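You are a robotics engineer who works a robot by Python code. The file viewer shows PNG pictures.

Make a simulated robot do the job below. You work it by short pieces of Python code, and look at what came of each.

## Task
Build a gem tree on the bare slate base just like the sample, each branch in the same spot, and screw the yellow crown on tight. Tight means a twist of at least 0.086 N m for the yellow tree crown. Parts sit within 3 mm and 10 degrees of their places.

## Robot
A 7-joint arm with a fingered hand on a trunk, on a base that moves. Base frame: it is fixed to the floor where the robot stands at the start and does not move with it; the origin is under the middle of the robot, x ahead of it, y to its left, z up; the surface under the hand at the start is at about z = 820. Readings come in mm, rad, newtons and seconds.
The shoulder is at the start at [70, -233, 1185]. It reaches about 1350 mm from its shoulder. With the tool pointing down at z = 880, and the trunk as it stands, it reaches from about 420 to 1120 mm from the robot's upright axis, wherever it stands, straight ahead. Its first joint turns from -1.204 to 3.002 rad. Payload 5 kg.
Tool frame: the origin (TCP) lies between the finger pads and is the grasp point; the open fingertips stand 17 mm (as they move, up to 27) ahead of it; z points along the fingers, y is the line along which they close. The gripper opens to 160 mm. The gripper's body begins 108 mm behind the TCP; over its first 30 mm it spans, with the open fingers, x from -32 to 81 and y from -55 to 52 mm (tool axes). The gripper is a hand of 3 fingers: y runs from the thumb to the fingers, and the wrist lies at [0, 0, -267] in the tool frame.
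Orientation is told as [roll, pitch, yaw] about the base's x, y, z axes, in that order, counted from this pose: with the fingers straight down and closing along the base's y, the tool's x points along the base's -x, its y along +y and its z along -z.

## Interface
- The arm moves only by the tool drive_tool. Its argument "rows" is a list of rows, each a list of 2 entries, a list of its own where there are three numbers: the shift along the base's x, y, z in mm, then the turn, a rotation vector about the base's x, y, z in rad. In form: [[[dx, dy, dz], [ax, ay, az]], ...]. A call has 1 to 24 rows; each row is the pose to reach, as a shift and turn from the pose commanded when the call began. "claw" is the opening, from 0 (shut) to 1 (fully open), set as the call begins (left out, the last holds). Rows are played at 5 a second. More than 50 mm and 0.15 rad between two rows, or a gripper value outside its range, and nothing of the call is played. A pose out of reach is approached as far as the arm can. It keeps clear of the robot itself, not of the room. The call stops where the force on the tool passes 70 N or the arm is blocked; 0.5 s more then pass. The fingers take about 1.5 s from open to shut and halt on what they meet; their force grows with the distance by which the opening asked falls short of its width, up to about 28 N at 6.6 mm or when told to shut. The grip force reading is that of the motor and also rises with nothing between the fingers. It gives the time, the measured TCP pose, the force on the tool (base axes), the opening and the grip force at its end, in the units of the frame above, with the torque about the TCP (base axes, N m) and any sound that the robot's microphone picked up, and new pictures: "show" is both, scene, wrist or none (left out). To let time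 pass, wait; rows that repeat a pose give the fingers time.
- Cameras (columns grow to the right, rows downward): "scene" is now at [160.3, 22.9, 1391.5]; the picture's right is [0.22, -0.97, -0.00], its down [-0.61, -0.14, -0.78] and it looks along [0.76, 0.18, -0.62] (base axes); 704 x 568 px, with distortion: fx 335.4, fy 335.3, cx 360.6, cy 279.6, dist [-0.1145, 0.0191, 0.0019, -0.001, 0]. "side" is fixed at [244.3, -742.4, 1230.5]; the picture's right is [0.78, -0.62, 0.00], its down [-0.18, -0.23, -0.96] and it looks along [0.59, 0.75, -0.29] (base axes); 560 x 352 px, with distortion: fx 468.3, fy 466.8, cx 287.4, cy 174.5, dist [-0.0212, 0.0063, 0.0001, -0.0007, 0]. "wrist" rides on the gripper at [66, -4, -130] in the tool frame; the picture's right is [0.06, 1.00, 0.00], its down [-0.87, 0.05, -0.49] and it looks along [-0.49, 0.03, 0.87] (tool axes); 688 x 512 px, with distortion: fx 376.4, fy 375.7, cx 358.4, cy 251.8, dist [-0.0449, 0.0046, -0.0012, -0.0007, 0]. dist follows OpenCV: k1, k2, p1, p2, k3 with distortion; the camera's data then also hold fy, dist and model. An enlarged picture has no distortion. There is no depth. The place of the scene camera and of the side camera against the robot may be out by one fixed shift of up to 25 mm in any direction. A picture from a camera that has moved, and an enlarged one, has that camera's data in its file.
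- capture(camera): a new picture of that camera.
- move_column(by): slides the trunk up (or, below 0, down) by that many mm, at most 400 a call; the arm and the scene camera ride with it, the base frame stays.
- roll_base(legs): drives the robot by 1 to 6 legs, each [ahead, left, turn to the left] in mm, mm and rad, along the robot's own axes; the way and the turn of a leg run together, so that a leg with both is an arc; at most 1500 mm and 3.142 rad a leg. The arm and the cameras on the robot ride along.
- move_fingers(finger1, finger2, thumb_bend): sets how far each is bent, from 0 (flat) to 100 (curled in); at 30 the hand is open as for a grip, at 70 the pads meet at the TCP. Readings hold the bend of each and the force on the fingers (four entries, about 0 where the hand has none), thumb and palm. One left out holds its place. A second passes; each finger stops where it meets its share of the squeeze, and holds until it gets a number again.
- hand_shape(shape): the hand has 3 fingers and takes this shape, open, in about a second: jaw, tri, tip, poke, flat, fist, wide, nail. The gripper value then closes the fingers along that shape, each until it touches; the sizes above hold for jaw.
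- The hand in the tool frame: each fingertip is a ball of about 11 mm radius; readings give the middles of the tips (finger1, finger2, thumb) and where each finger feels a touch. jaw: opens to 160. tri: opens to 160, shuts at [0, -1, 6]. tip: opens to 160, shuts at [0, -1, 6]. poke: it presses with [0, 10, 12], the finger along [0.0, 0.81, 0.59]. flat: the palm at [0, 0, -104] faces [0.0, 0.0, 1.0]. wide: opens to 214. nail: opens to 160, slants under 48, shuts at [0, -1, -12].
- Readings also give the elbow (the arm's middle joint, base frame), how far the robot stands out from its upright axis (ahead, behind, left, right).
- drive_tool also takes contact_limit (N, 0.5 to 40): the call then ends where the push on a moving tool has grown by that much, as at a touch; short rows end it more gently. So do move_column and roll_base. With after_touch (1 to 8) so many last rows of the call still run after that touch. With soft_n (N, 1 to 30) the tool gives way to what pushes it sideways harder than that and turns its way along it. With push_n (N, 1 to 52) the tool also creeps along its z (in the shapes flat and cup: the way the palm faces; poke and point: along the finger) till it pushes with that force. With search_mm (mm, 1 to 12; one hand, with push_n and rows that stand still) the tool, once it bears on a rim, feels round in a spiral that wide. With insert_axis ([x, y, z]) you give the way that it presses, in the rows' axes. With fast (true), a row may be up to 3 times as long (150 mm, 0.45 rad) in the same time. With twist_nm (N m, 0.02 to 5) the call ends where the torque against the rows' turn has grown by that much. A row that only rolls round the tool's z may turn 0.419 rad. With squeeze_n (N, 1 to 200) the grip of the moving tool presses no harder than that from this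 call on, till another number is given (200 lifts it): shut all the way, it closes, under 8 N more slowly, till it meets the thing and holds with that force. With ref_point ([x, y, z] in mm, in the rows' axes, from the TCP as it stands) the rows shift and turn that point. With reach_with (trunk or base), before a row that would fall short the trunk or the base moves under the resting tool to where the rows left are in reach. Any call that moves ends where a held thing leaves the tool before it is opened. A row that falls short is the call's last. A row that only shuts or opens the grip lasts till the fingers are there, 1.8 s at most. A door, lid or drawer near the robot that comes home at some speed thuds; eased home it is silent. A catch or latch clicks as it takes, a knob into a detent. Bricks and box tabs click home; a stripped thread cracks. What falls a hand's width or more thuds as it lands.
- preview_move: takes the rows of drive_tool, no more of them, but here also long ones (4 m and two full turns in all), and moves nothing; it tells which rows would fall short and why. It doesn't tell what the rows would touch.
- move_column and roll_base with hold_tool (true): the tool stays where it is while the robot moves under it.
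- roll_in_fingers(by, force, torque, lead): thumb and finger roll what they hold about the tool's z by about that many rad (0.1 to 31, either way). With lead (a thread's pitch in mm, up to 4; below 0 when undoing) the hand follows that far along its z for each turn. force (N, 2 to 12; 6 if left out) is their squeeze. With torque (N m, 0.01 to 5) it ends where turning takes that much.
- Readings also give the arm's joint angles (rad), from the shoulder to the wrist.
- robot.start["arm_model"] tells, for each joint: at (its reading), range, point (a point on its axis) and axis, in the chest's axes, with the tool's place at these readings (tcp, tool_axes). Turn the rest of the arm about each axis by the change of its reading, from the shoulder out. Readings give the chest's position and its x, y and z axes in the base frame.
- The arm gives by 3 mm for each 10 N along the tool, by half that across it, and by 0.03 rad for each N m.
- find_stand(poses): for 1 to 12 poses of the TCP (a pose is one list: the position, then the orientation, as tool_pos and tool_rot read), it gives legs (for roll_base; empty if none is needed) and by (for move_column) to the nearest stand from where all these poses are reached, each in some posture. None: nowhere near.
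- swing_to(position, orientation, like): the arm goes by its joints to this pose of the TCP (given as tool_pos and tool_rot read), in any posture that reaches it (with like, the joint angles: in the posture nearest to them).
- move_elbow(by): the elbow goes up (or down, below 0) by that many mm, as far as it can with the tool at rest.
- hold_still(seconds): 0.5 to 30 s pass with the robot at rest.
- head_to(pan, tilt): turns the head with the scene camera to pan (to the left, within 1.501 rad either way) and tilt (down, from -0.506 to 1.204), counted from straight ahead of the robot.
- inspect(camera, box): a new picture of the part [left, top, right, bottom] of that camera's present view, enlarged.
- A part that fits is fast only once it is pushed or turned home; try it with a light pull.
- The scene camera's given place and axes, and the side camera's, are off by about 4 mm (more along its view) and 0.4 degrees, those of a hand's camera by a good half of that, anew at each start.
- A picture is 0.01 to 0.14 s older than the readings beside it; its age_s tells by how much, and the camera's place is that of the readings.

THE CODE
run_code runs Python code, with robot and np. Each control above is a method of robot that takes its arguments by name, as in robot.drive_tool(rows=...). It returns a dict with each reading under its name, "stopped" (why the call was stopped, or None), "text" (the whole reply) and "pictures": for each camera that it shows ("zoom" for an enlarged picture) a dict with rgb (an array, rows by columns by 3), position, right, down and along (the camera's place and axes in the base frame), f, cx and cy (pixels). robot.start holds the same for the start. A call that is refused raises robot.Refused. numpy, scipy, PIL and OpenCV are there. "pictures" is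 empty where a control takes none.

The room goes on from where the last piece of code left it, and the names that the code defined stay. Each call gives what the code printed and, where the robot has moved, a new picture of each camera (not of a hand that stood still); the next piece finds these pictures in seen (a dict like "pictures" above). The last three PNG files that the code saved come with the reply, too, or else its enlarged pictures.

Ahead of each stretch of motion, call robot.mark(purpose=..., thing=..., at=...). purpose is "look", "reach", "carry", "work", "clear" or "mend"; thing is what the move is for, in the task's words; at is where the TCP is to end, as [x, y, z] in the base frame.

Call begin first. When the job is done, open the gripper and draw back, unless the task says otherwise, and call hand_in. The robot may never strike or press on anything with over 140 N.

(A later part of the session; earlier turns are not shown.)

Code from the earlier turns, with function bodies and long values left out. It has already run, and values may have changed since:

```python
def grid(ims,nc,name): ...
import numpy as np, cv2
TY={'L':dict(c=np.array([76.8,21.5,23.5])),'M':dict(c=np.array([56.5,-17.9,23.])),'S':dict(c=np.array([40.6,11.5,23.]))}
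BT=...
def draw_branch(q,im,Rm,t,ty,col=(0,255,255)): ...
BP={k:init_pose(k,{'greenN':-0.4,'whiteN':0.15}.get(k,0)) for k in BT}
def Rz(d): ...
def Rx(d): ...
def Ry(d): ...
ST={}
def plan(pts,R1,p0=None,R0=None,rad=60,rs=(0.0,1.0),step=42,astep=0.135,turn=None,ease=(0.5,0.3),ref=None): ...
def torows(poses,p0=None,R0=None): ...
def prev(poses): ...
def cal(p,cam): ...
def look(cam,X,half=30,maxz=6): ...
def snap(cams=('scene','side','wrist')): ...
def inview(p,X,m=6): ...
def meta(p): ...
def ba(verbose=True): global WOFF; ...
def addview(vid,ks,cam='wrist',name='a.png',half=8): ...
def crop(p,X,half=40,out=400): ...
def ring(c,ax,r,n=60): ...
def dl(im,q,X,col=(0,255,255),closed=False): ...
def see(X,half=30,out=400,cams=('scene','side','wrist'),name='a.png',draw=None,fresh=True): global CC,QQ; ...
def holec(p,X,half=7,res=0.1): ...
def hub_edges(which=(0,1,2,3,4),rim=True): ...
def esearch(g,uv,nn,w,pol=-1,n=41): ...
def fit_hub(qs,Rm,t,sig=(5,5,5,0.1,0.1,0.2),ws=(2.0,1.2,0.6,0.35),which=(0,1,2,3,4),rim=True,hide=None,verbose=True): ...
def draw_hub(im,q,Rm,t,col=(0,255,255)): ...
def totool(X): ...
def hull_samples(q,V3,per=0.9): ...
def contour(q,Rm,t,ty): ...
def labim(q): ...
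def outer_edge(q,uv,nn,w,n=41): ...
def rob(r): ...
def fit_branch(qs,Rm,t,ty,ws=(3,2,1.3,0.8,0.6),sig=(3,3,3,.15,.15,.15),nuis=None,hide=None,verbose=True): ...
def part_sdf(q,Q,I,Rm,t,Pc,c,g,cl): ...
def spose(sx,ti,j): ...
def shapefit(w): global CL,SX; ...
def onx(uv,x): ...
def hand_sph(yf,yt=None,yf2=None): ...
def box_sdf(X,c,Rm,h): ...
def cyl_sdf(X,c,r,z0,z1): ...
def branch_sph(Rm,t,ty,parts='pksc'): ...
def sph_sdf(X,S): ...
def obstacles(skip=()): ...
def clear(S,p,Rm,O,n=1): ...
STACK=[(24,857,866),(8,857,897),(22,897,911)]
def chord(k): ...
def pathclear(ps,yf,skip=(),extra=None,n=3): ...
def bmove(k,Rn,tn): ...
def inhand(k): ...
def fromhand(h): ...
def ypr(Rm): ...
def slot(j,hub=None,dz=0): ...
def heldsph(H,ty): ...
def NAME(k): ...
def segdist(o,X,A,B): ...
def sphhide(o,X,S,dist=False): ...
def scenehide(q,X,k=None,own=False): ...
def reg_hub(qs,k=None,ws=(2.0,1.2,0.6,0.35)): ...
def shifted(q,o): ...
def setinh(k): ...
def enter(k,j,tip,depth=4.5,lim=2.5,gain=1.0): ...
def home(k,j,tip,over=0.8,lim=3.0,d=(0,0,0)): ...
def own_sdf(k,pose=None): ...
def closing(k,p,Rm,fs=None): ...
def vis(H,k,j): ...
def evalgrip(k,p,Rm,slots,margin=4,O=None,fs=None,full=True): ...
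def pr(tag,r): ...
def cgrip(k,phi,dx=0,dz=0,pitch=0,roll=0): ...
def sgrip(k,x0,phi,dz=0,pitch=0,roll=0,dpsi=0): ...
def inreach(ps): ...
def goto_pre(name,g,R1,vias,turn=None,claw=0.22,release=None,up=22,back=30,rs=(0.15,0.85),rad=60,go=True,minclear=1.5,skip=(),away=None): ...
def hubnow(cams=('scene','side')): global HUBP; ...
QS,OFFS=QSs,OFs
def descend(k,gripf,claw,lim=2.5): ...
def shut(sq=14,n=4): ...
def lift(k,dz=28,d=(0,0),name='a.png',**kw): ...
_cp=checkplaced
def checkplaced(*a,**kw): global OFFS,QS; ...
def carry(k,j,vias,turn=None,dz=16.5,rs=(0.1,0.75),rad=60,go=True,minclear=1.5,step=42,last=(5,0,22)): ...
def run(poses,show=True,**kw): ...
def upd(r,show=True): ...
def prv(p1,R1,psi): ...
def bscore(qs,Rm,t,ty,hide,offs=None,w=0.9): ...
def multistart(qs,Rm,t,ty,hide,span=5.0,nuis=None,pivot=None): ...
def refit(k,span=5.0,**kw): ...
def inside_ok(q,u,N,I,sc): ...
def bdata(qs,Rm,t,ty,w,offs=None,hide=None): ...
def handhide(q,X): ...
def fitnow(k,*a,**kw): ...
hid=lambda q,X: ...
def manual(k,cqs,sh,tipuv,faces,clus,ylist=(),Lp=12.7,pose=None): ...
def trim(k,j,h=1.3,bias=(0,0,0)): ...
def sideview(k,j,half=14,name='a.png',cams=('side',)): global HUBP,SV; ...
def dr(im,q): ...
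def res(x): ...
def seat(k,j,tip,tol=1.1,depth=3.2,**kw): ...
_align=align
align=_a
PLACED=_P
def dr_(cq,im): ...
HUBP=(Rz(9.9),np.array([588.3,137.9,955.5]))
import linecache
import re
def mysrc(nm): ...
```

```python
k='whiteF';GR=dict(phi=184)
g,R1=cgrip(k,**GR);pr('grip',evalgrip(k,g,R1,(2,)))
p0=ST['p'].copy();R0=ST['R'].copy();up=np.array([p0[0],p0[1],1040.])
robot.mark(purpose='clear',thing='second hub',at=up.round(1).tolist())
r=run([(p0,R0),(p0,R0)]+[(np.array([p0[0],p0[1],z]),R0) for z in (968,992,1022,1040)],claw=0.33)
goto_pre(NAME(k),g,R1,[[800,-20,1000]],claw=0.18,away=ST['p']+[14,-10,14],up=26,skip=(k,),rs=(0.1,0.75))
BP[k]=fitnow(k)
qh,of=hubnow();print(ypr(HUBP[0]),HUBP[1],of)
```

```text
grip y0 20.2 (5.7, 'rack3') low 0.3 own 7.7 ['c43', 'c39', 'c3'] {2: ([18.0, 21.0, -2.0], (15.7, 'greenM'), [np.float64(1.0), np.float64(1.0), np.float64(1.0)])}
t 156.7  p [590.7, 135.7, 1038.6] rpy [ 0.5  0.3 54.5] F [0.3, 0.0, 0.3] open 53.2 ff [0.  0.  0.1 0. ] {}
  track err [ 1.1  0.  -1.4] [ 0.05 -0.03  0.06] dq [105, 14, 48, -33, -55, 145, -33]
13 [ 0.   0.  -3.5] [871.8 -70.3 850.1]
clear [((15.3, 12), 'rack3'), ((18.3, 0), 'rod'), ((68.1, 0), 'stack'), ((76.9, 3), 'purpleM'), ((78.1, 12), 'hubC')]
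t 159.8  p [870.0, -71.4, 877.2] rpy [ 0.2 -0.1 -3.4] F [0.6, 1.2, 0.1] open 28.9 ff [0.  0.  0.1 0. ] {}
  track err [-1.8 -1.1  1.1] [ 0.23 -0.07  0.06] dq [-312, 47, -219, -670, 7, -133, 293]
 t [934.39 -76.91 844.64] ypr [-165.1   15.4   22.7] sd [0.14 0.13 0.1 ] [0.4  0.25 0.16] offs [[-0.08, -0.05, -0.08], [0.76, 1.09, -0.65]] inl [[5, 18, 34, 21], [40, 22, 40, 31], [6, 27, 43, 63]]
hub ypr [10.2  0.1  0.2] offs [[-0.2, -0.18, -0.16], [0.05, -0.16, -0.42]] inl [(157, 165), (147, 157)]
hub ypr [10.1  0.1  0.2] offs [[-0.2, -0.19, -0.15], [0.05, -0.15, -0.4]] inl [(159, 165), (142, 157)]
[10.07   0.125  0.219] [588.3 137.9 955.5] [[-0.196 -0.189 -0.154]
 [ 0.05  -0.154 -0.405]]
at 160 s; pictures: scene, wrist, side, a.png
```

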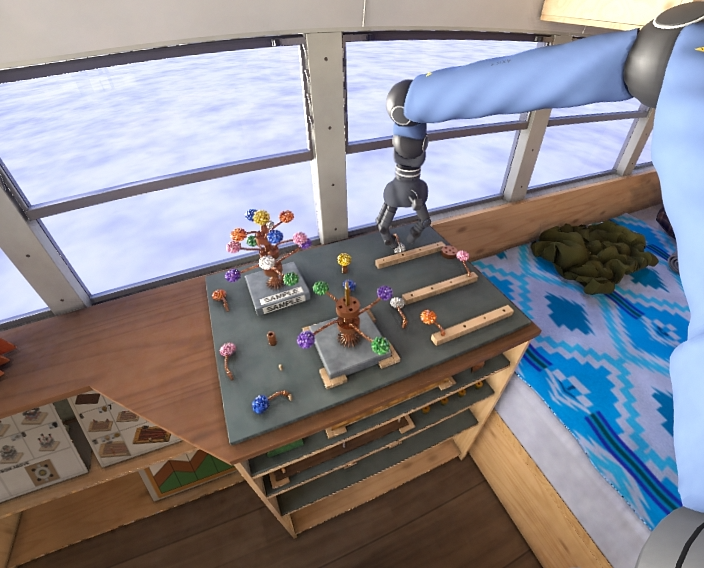

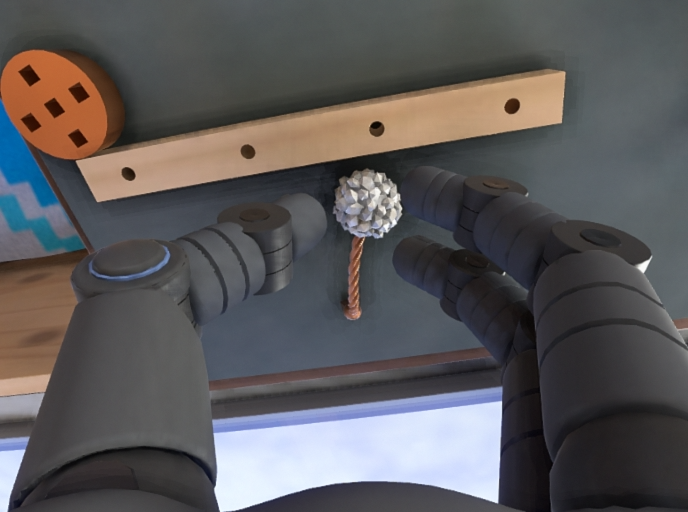

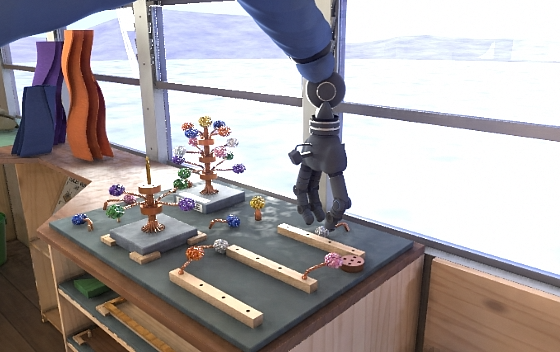

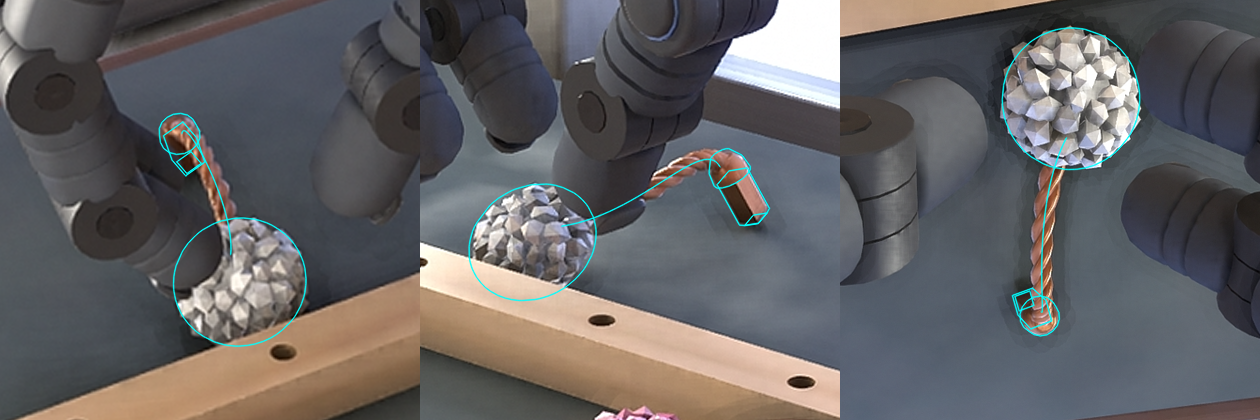

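```python
ims=[]
for q in QS:
    cq=crop(q,BP[k][1]+[0,0,-4],16,500);im=cq['rgb'].copy();ims.append(cq['rgb'])
for q in QS:
    cq=crop(q,BP[k][1]+[0,0,-4],16,500);im=cq['rgb'].copy();draw_branch(cq,im,*BP[k],BT[k]);ims.append(im)
grid(ims,3,'a.png');print(OFFS)
```

```text
[[-0.076 -0.051 -0.076]
 [ 0.     0.     0.   ]
 [ 0.759  1.091 -0.648]]
at 160 s; pictures: a.png
```

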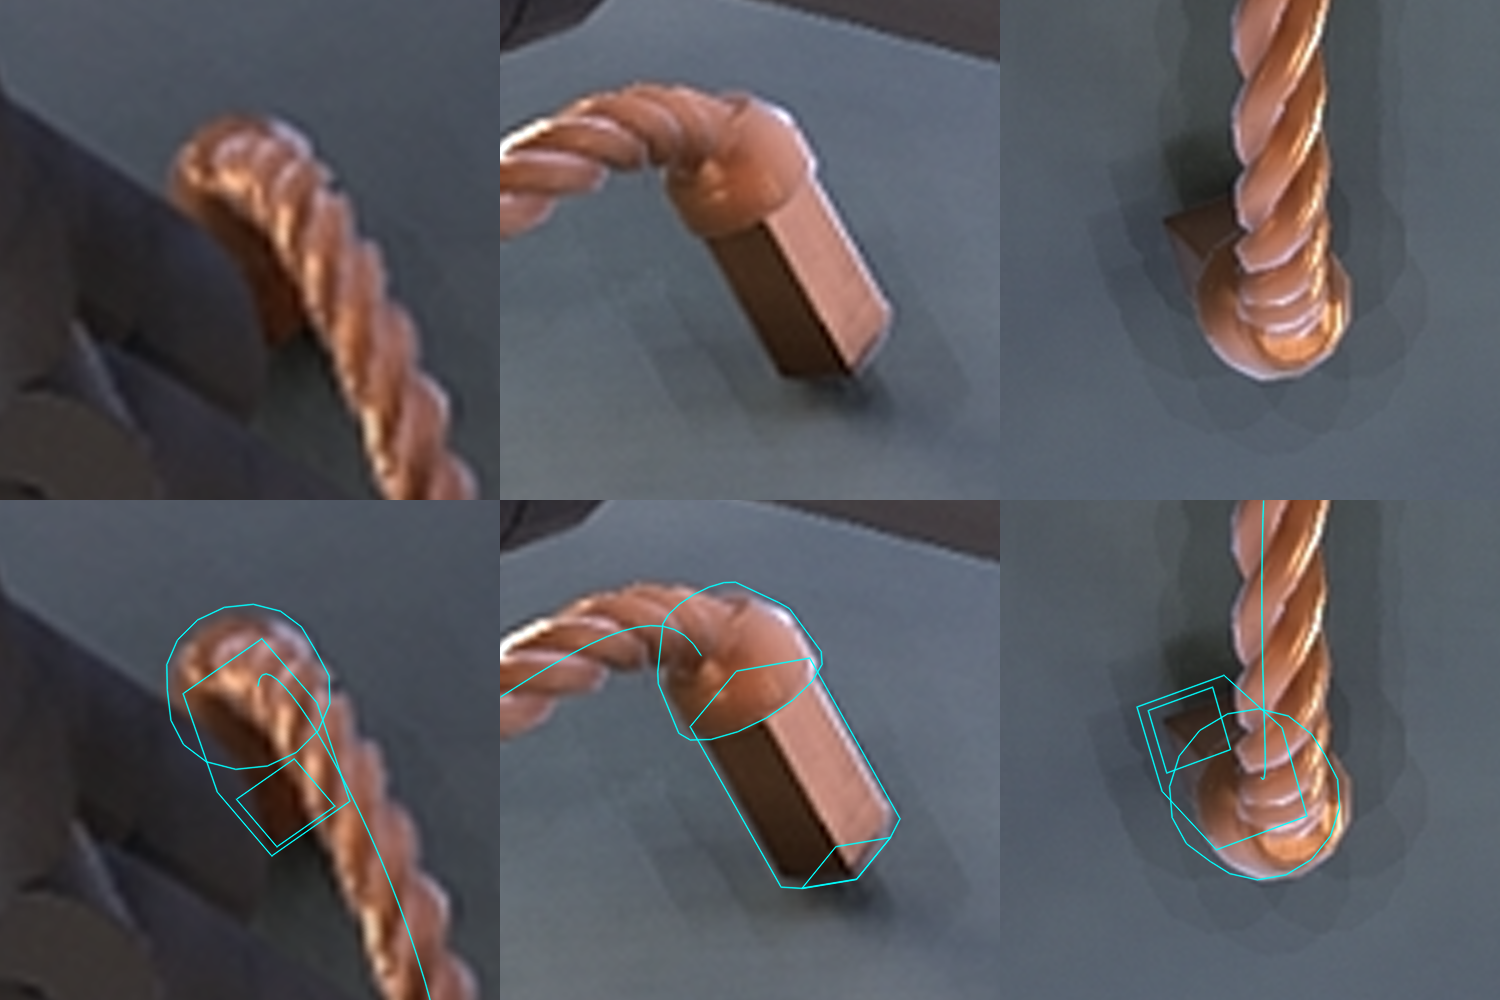

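```python
r=descend(k,lambda:cgrip(k,**GR),0.18)
if ST['p'][2]<853:
    BP[k]=fitnow(k,name='b.png');c=chord(k)[1];print('cluster in tool',totool(c+0).round(1),OFFS[2])
```

```text
grip y0 20.2 (6.1, 'rack3') low 0.3 own 7.7 ['c43', 'c39', 'c3'] {}
shift [  3.09   2.08 -27.71]
t 161.7 stopped in row 5: the force on the tool changed by as much a p [875.9, -69.3, 849.8] rpy [-0.2  0.  -3.4] F [0.0, 0.2, -0.3] open 29.6 ff [0.  0.2 0.  0. ] {}
  track err [2.8 0.  0.3] [-0.23  0.01  0.2 ] dq [-63, 4, 45, -21, -19, -45, -12]
 t [934.66 -76.83 844.28] ypr [-165.4   16.4   21.9] sd [0.14 0.13 0.12] [0.4  0.29 0.17] offs [[-0.02, -0.02, -0.02], [0.06, 0.6, -0.24]] inl [[13, 21, 36, 15], [35, 12, 0, 24], [11, 30, 41, 45]]
cluster in tool [3.2 0.6 8.2] [ 0.058  0.597 -0.243]
at 162 s; pictures: scene, wrist, side, b.png
```

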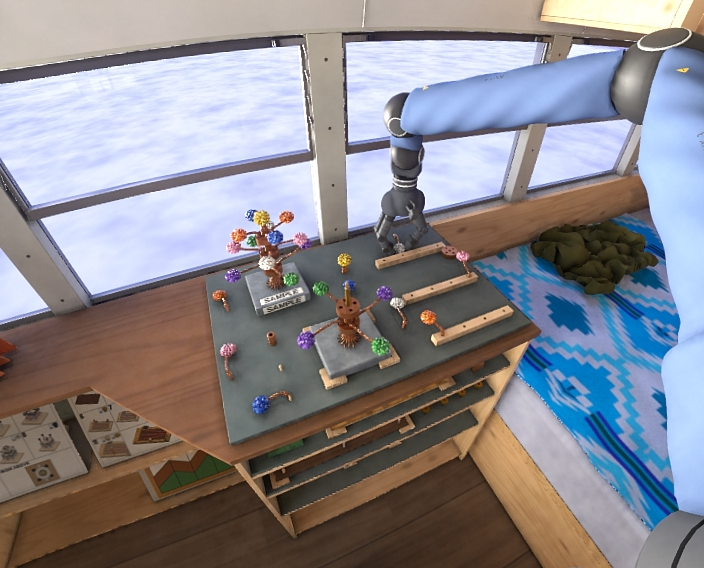

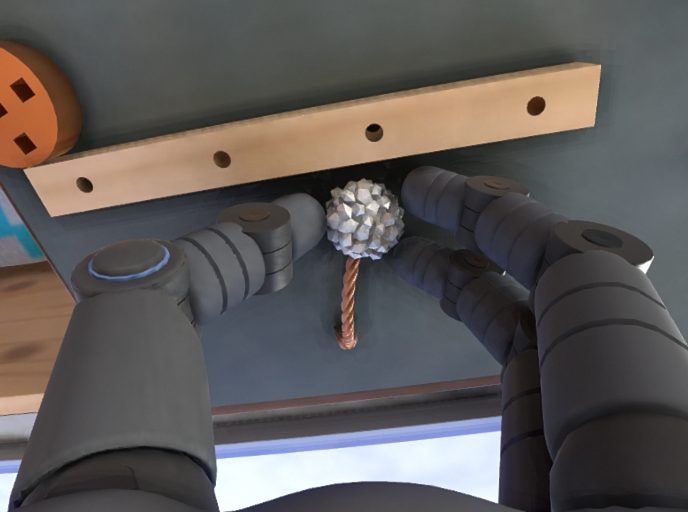

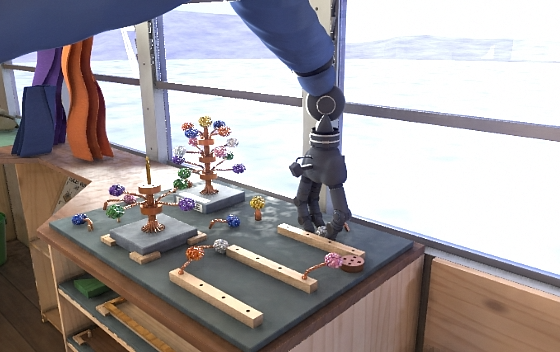

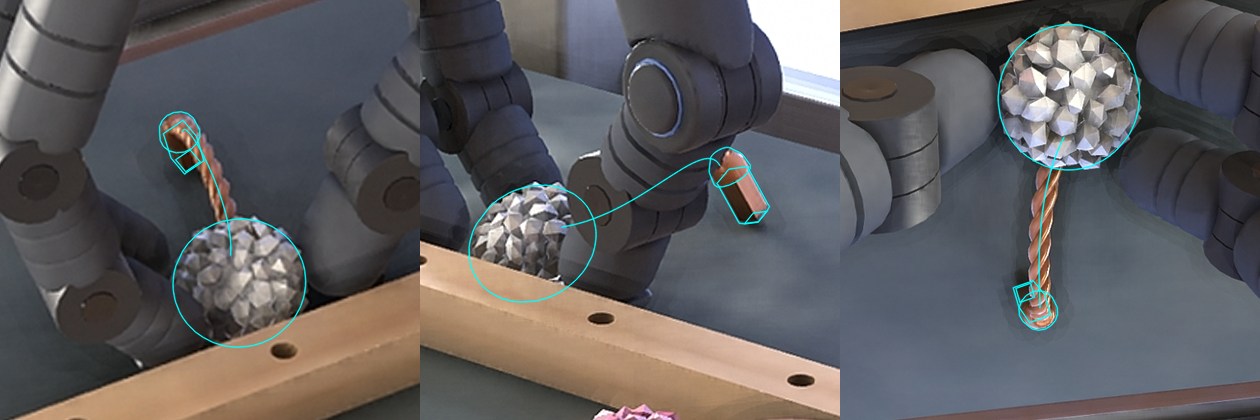

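```python
shut(14);print(ST['fingertips'])
lift(k,dz=32,d=(0,0))
H=inhand(k);print('cluster in tool',(H[0]@TY[BT[k]]['c']+H[1]).round(1))
```

```text
t 163.0  p [875.7, -69.3, 850.2] rpy [-0.2  0.  -3.4] F [-2.0, 1.0, 1.4] open 20.7 ff [ 5.2  6.9 11.4  0.1] {}
  track err [-0.2  0.   0.4] [0. 0. 0.] dq [0, -2, 0, -2, -2, 0, -2]
[[15.1, 19.1, 4.8], [-14.7, 19.7, 6.6], [-0.4, -19.0, 4.0]]
t 164.2  p [875.4, -69.1, 882.3] rpy [-0.2  0.  -3.4] F [0.2, 0.3, -0.7] open 20.8 ff [ 4.9  7.5 11.1  0. ] {}
  track err [-0.3  0.2  0.1] [0. 0. 0.] dq [33, 4, 16, 2, -36, 23, -9]
 t [933.57 -76.62 882.49] ypr [-165.8   19.4   30.4] sd [0.14 0.13 0.1 ] [0.43 0.29 0.18] offs [[0.02, -0.06, 0.07], [0.45, 0.52, -1.01]] inl [[13, 29, 33, 29], [33, 10, 0, 21], [22, 20, 48, 28]]
in hand [-162.1   16.5   21.7] [-59.3  -4.    5.9] -> [-162.4   19.5   30.1] [-58.5  -4.1  -0.2]
cluster in tool [2.9 3.1 8.9]
at 164 s; pictures: scene, wrist, side, a.png
```

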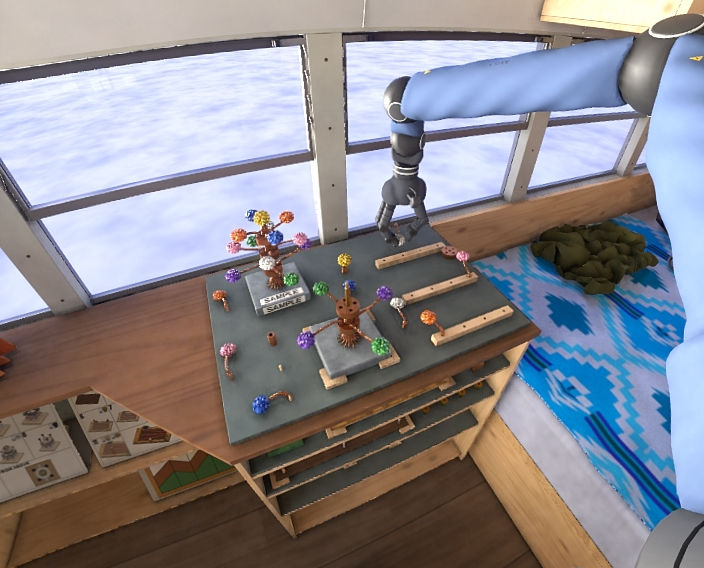

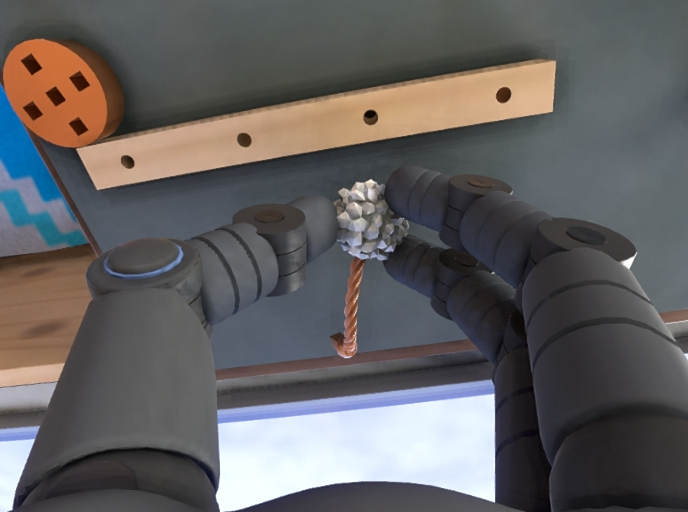

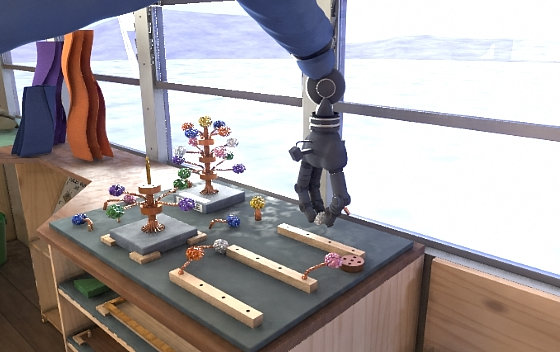

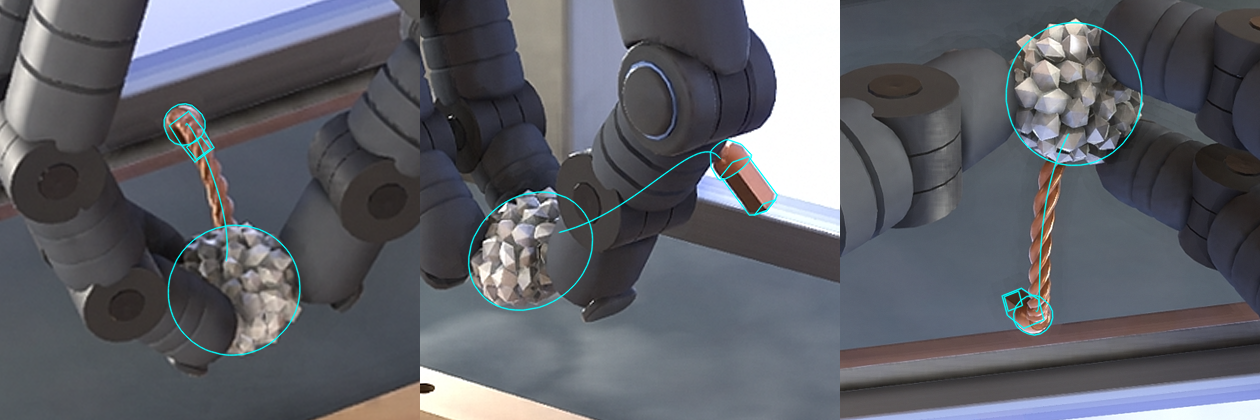

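```python
j=2
ok=carry(k,j,[[860,-66,950],[620,10,1045],[520,95,1040]],dz=20.5,rs=(0.1,0.8),last=(4,0,22),minclear=4)
if ok: tip=align(k,j,wide=True,ws=(3.5,2.5,1.5,0.9,0.6))
```

```text
15 [25.9 25.4  3.8] [ 522.3  135.7 1002.6]
clear [((4.9, 14), 'rod'), ((6.9, 14), 'stack'), ((24.5, 0), 'rack3'), ((38.2, 14), 'greenM'), ((46.5, 14), 'purpleM')]
t 167.7  p [520.4, 135.8, 1003.2] rpy [26.  25.8  3.5] F [-0.3, 0.4, 0.1] open 20.0 ff [ 4.   8.1 10.6  0.1] {}
  track err [-1.9  0.1  0.6] [ 0.03  0.38 -0.29] dq [71, 240, 261, 675, 234, 439, 648]
hub ypr [10.1  0.1  0.2] offs [[-0.07, -0.08, -0.05], [0.11, -0.18, -0.41], [-0.18, -1.67, -0.45]] inl [(32, 34), (147, 152), (146, 146)]
 t [573.66 134.24 978.58] ypr [-172.     0.8   -0.4] sd [0.05 0.06 0.07] [0.39 0.21 0.35] offs [] inl [[12, 14, 0, 0], [21, 13, 0, 0], [18, 18, 0, 0], [0, 0, 21, 31], [0, 0, 5, 25], [0, 0, 46, 30]]
 slip in hand: peg [0.34 1.58 1.93] turn [-0.2  1.4 -1.6]
 TIP (out,left,up) [0.86 0.91 9.87] shoulder [ 1.08  0.97 23.07] ypr [-2.1  0.9 -0.3]
at 168 s; pictures: scene, wrist, side, a.png
```

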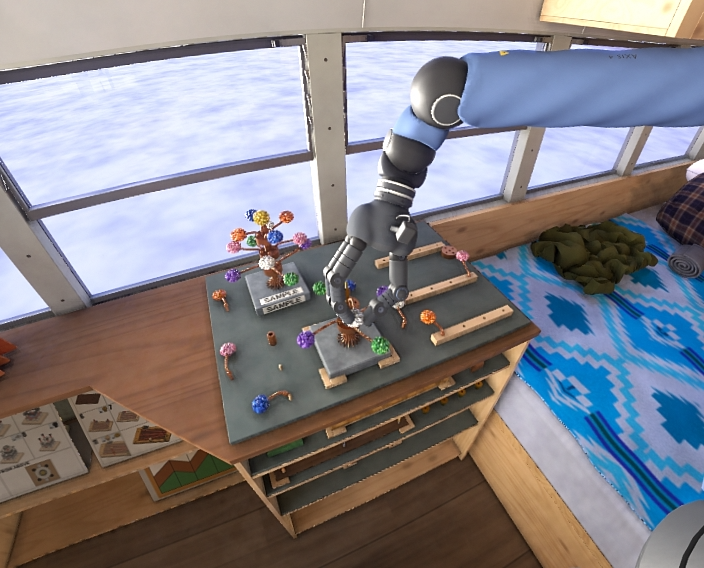

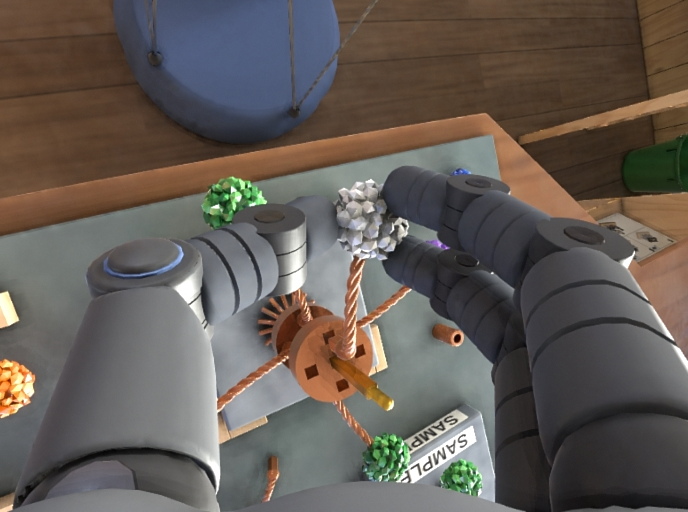

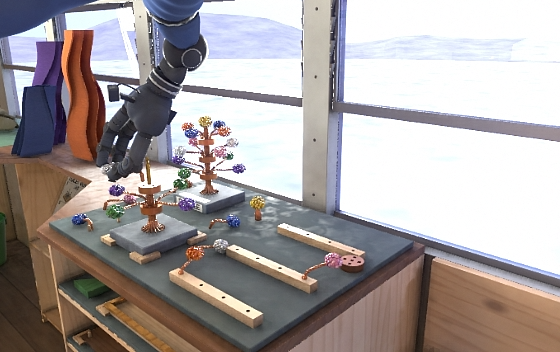

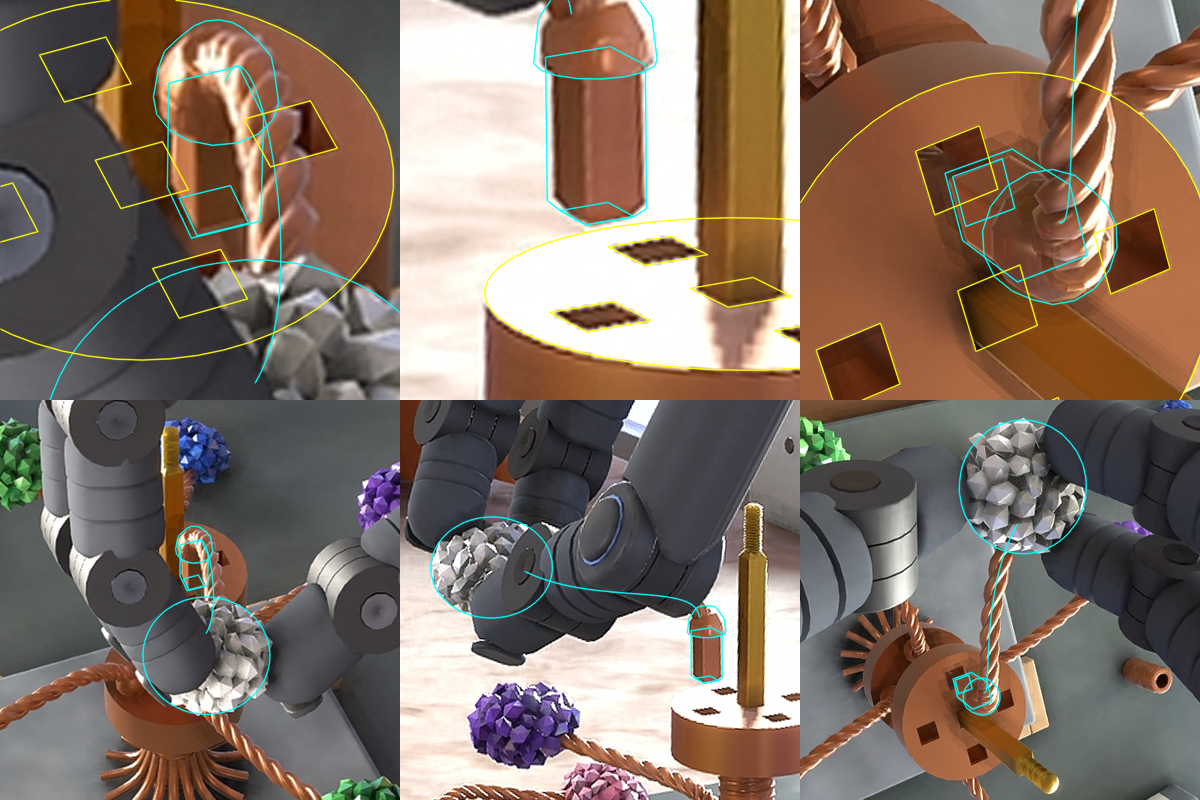

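```python
trim(k,j,h=1.8);tip=align(k,j)
```

```text
move [ 1.22 -0.6  -7.28] [-0.4  0.9  2.1]
t 168.6  p [522.4, 135.7, 996.7] rpy [25.6 26.4  5.5] F [-0.4, 0.2, 0.2] open 20.0 ff [ 4.   8.1 10.6  0. ] {}
  track err [0.8 0.5 0.8] [ 0.07 -0.3   0.05] dq [-8, -20, -12, -19, -16, 16, -47]
hub ypr [10.1  0.   0.1] offs [[-0.19, -0.26, -0.13], [0.13, -0.18, -0.41], [-0.38, 0.6, -0.14]] inl [(38, 42), (128, 135), (148, 149)]
 t [575.63 135.01 971.48] ypr [-169.6    0.6    0.2] sd [0.05 0.06 0.08] [0.35 0.2  0.33] offs [] inl [[24, 19, 0, 0], [23, 11, 0, 0], [18, 15, 0, 0], [0, 0, 22, 35], [0, 0, 2, 27], [0, 0, 49, 32]]
 slip in hand: peg [0.13 0.01 0.72] turn [0.6 0.3 0.3]
 TIP (out,left,up) [-1.15  0.67  2.77] shoulder [-1.01  0.59 15.97] ypr [0.3 0.6 0.3]
at 169 s; pictures: scene, wrist, side, a.png
```

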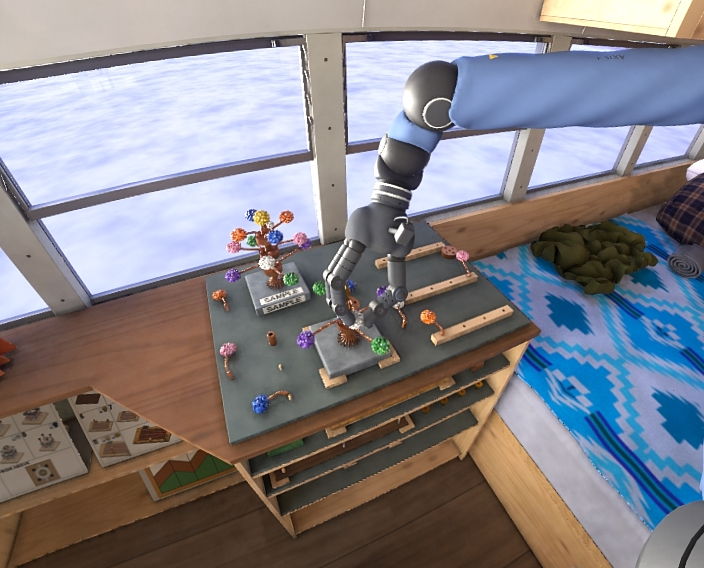

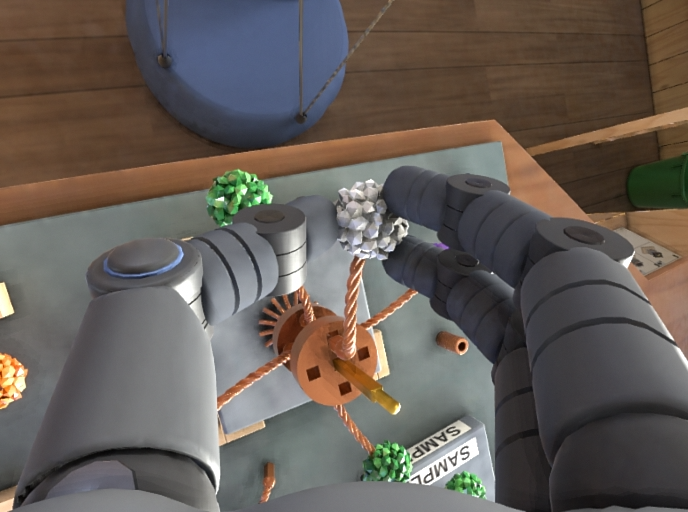

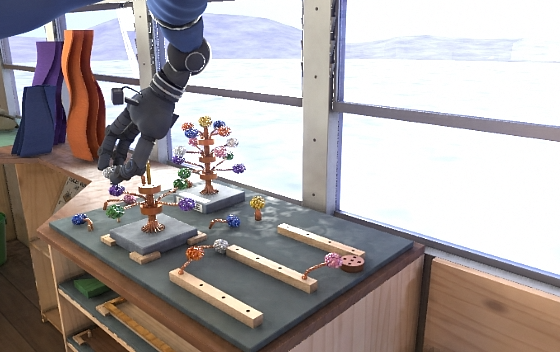

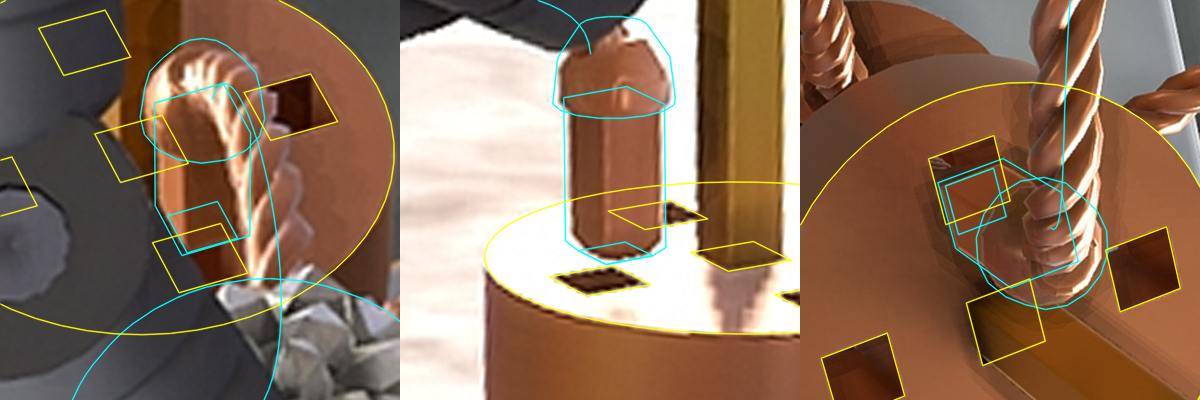

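```python
tip=seat(k,j,tip,tol=1.3)
```

```text
t 170.1  p [520.9, 135.0, 990.4] rpy [25.7 26.5  5.5] F [-0.5, -0.3, 0.3] open 17.7 ff [ 3.5  8.7 10.5  0. ] {}
  track err [-0.3 -1.2 -0.3] [ 0.09  0.12 -0.05] dq [-11, 0, 0, 4, 3, -14, 1]
hub ypr [9.7 0.1 0.2] offs [[-0.16, -0.06, -0.14], [-0.01, -0.12, -0.36], [-0.12, -0.18, -0.45]] inl [(46, 49), (102, 109), (141, 141)]
 t [574.3  135.49 964.83] ypr [-170.8    1.    -0.5] sd [0.06 0.06 0.15] [0.59 0.27 0.4 ] offs [] inl [[6, 19, 0, 0], [9, 11, 0, 0], [4, 19, 0, 0], [0, 0, 21, 32], [0, 0, 1, 25], [0, 0, 49, 28]]
 slip in hand: peg [ 0.1   0.69 -0.16] turn [-0.8  0.4 -1. ]
 TIP (out,left,up) [-0.04 -0.09 -3.9 ] shoulder [ 0.23 -0.    9.3 ] ypr [-0.4  1.2 -0.4]
t 171.7  p [521.2, 137.5, 978.3] rpy [25.8 26.4  5.4] F [-0.7, 0.0, -0.2] open 19.3 ff [2.3 7.  7.2 0.1] {}
  track err [ 0.3  2.5 -1.9] [ 0.06 -0.05 -0.08] dq [-15, -2, -5, 1, 4, -17, -5]
hub ypr [10.3 -0.3  0.1] offs [[-0.03, -0.37, 0.04], [0.35, -0.28, -0.44], [0.04, -1.56, 0.78]] inl [(59, 65), (98, 109), (141, 141)]
 t [573.93 135.15 955.81] ypr [-171.1    2.6    0.6] sd [0.1  0.12 0.16] [1.19 0.31 0.49] offs [] inl [[0, 18, 0, 0], [0, 8, 0, 0], [0, 18, 0, 0], [0, 0, 28, 32], [0, 0, 0, 25], [0, 0, 47, 37]]
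 slip in hand: peg [-0.15  0.98  1.84] turn [ 1.2  1.5 -0.5]
 TIP (out,left,up) [  0.12   0.31 -12.8 ] shoulder [0.63 0.12 0.39] ypr [-1.5  2.2  0.8]
at 172 s; pictures: scene, wrist, side, b.png
```

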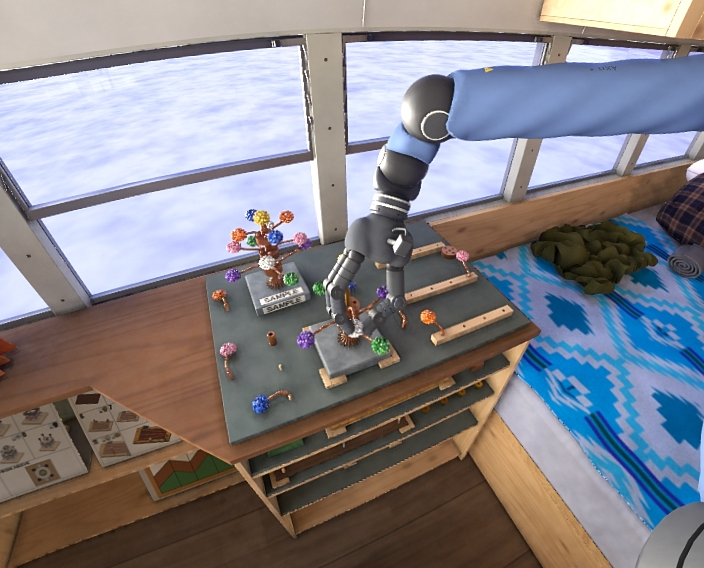

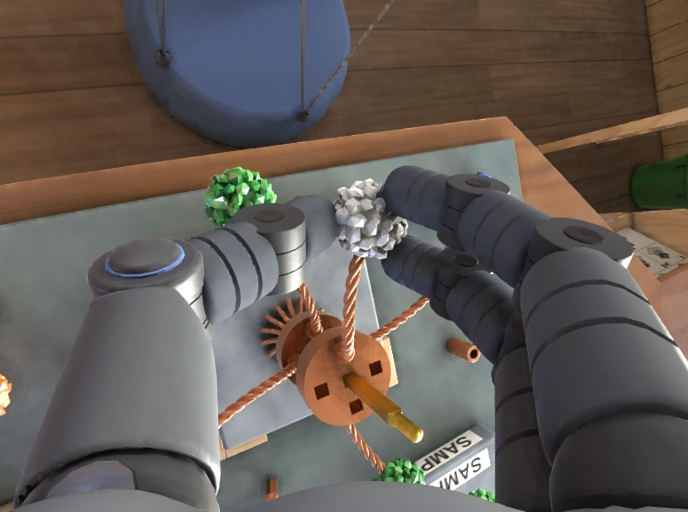

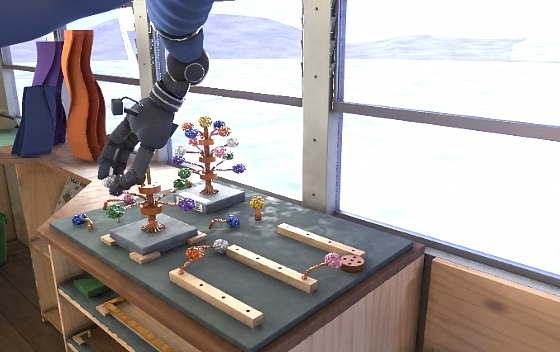

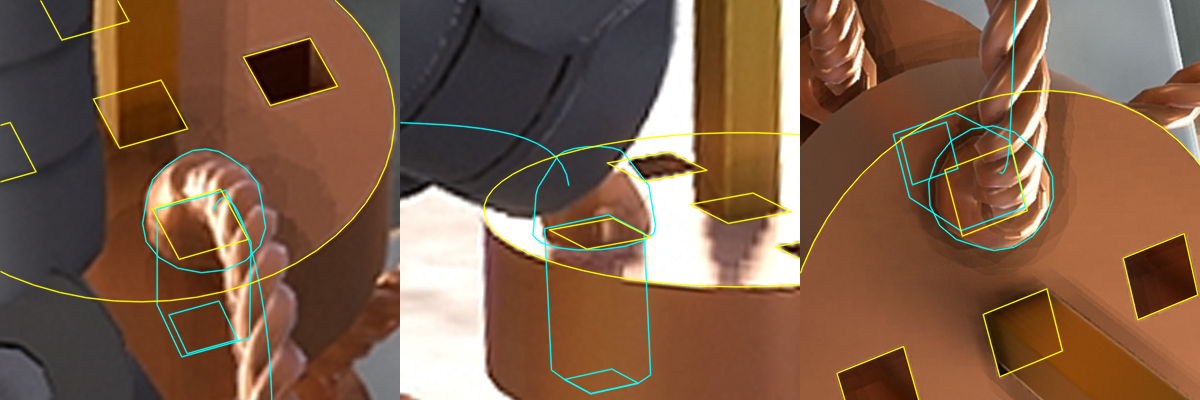

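```python
kp,jp=k,j
BP[kp]=(slot(jp)[0]@Ry(3),slot(jp)[1]);PLACED.append(kp)
k='whiteN';j=0
for ph in (-45,-40,-35,-30,-25):
    pr(str(ph),evalgrip(k,*cgrip(k,ph),(0,)))
O=obstacles((kp,))
for y in (20,24,26,28): print(y,clear(hand_sph(y)[0],ST['p'],ST['R'],O,3))
GR=dict(phi=-36);g,R1=cgrip(k,**GR)
goto_pre(NAME(k),g,R1,[[520,70,1030],[650,-10,1000]],claw=0.2,back=36,up=26,skip=(k,),rs=(0.15,0.75),go=False)
```

```text
-45 y0 20.5 (10.1, 'rack2') low 0.3 own 4.9 ['c40', 'c43', 'c5'] {0: ([6.0, -27.0, -55.0], (6.4, 'rod'), [np.float64(0.5), np.float64(1.0), np.float64(1.0)])}
-40 y0 20.5 (8.2, 'rack2') low 0.3 own 5.9 ['c40', 'c43', 'c6'] {0: ([3.0, -27.0, -50.0], (11.3, 'rod'), [np.float64(0.5), np.float64(1.0), np.float64(1.0)])}
-35 y0 20.2 (5.9, 'rack2') low 0.3 own 6.2 ['c40', 'c42', 'c6'] {0: ([1.0, -27.0, -44.0], (16.0, 'rod'), [np.float64(0.5), np.float64(1.0), np.float64(1.0)])}
-30 y0 20.2 (4.0, 'rack2') low 0.3 own 6.9 ['c40', 'c42', 'c7'] {0: ([-2.0, -27.0, -39.0], (17.2, 'greenN'), [np.float64(0.5), np.float64(1.0), np.float64(1.0)])}
-25 y0 20.2 (2.1, 'rack2') low 0.3 own 7.7 ['c41', 'c41', 'c8'] {0: ([-4.0, -27.0, -33.0], (16.6, 'greenN'), [np.float64(0.5), np.float64(1.0), np.float64(1.0)])}
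20 [(15.5, 'greenM'), (27.8, 'rod'), (31.1, 'stack')]
24 [(12.5, 'greenM'), (28.9, 'rod'), (32.8, 'stack')]
26 [(11.0, 'greenM'), (29.5, 'rod'), (33.7, 'stack')]
28 [(9.6, 'greenM'), (30.0, 'rod'), (34.6, 'stack')]
12 [  0.    0.  -39.7] [670.5   4.2 850.1]
clear [((2.8, 0), 'whiteF'), ((16.4, 0), 'greenM'), ((18.7, 11), 'rack2'), ((23.3, 9), 'purpleM'), ((27.8, 11), 'orangeR')]
NOT MOVED
at 172 s; pictures: scene, wrist, side
```

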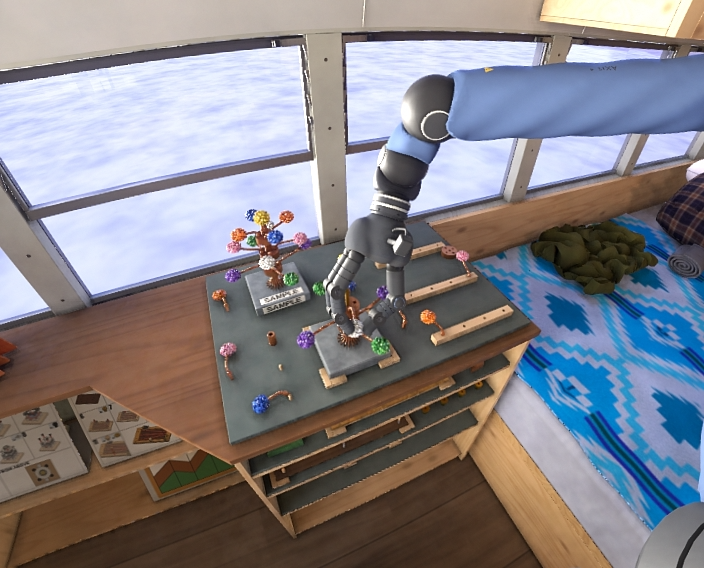

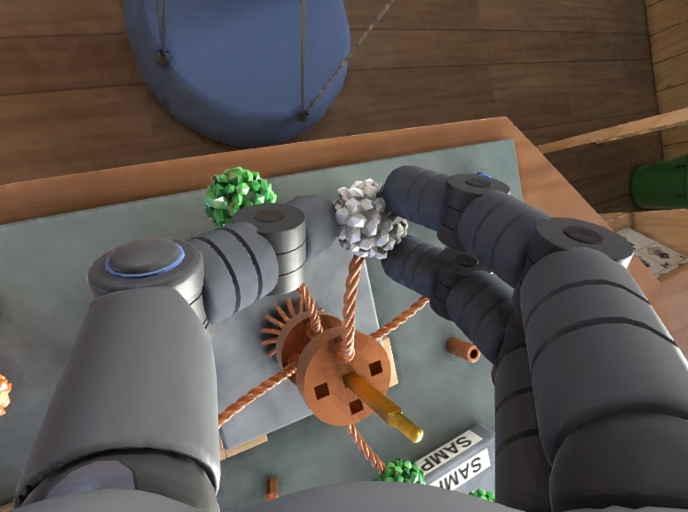

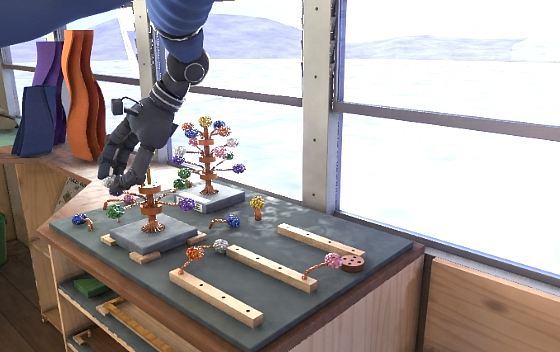

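```python
away=ST['p']-ST['R'][:,2]*38+[0,0,3]
ok=goto_pre(NAME(k),g,R1,[[560,60,1035],[655,-10,995]],claw=0.24,release=NAME(kp),away=away,up=26,skip=(k,),rs=(0.15,0.75),rad=40)
if ok:
    BP[k]=fitnow(k);checkplaced(kp,jp)
```

```text
12 [  0.    0.  -39.7] [670.5   4.2 850.1]
clear [((6.9, 0), 'whiteF'), ((14.1, 0), 'greenM'), ((15.3, 1), 'rod'), ((20.1, 11), 'rack2'), ((25.5, 9), 'purpleM')]
t 175.7  p [670.9, 4.3, 877.9] rpy [ -0.7   0.2 -39.4] F [-0.1, -0.6, -0.4] open 38.2 ff [0.  0.  0.1 0. ] {}
  track err [0.4 0.1 1.8] [-0.47  0.61  0.34] dq [52, -98, -215, -96, -197, -555, 452]
 t [609.06   9.47 845.26] ypr [18.6 15.9 22.2] sd [0.11 0.13 0.11] [0.32 0.2  0.14] offs [[0.22, -0.0, 0.18], [-0.31, -0.04, -0.14]] inl [[39, 22, 59, 57], [9, 7, 53, 14], [37, 24, 66, 68]]
hub ypr [10.2 -0.6  0.1] offs [[-0.16, -0.28, -0.1], [0.04, -0.14, -0.38]] inl [(131, 133), (101, 106)]
hub ypr [10.1 -0.7  0.1] offs [[-0.17, -0.27, -0.11], [0.05, -0.14, -0.37]] inl [(131, 133), (98, 106)]
 t [574.14 135.08 955.41] ypr [-170.1    3.8    1.3] sd [0.11 0.18 0.14] [1.23 0.25 0.43] offs [[-0.04, -0.02, -0.04]] inl [[0, 22, 27, 65], [0, 14, 65, 60]]
 seated whiteF shoulder [0.44 0.28 0.08] ypr [-0.2  3.1  1.4] cluster off [ 1.4 -0.5 -3.4]
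at 176 s; pictures: scene, wrist, side, a.png, b.png
```

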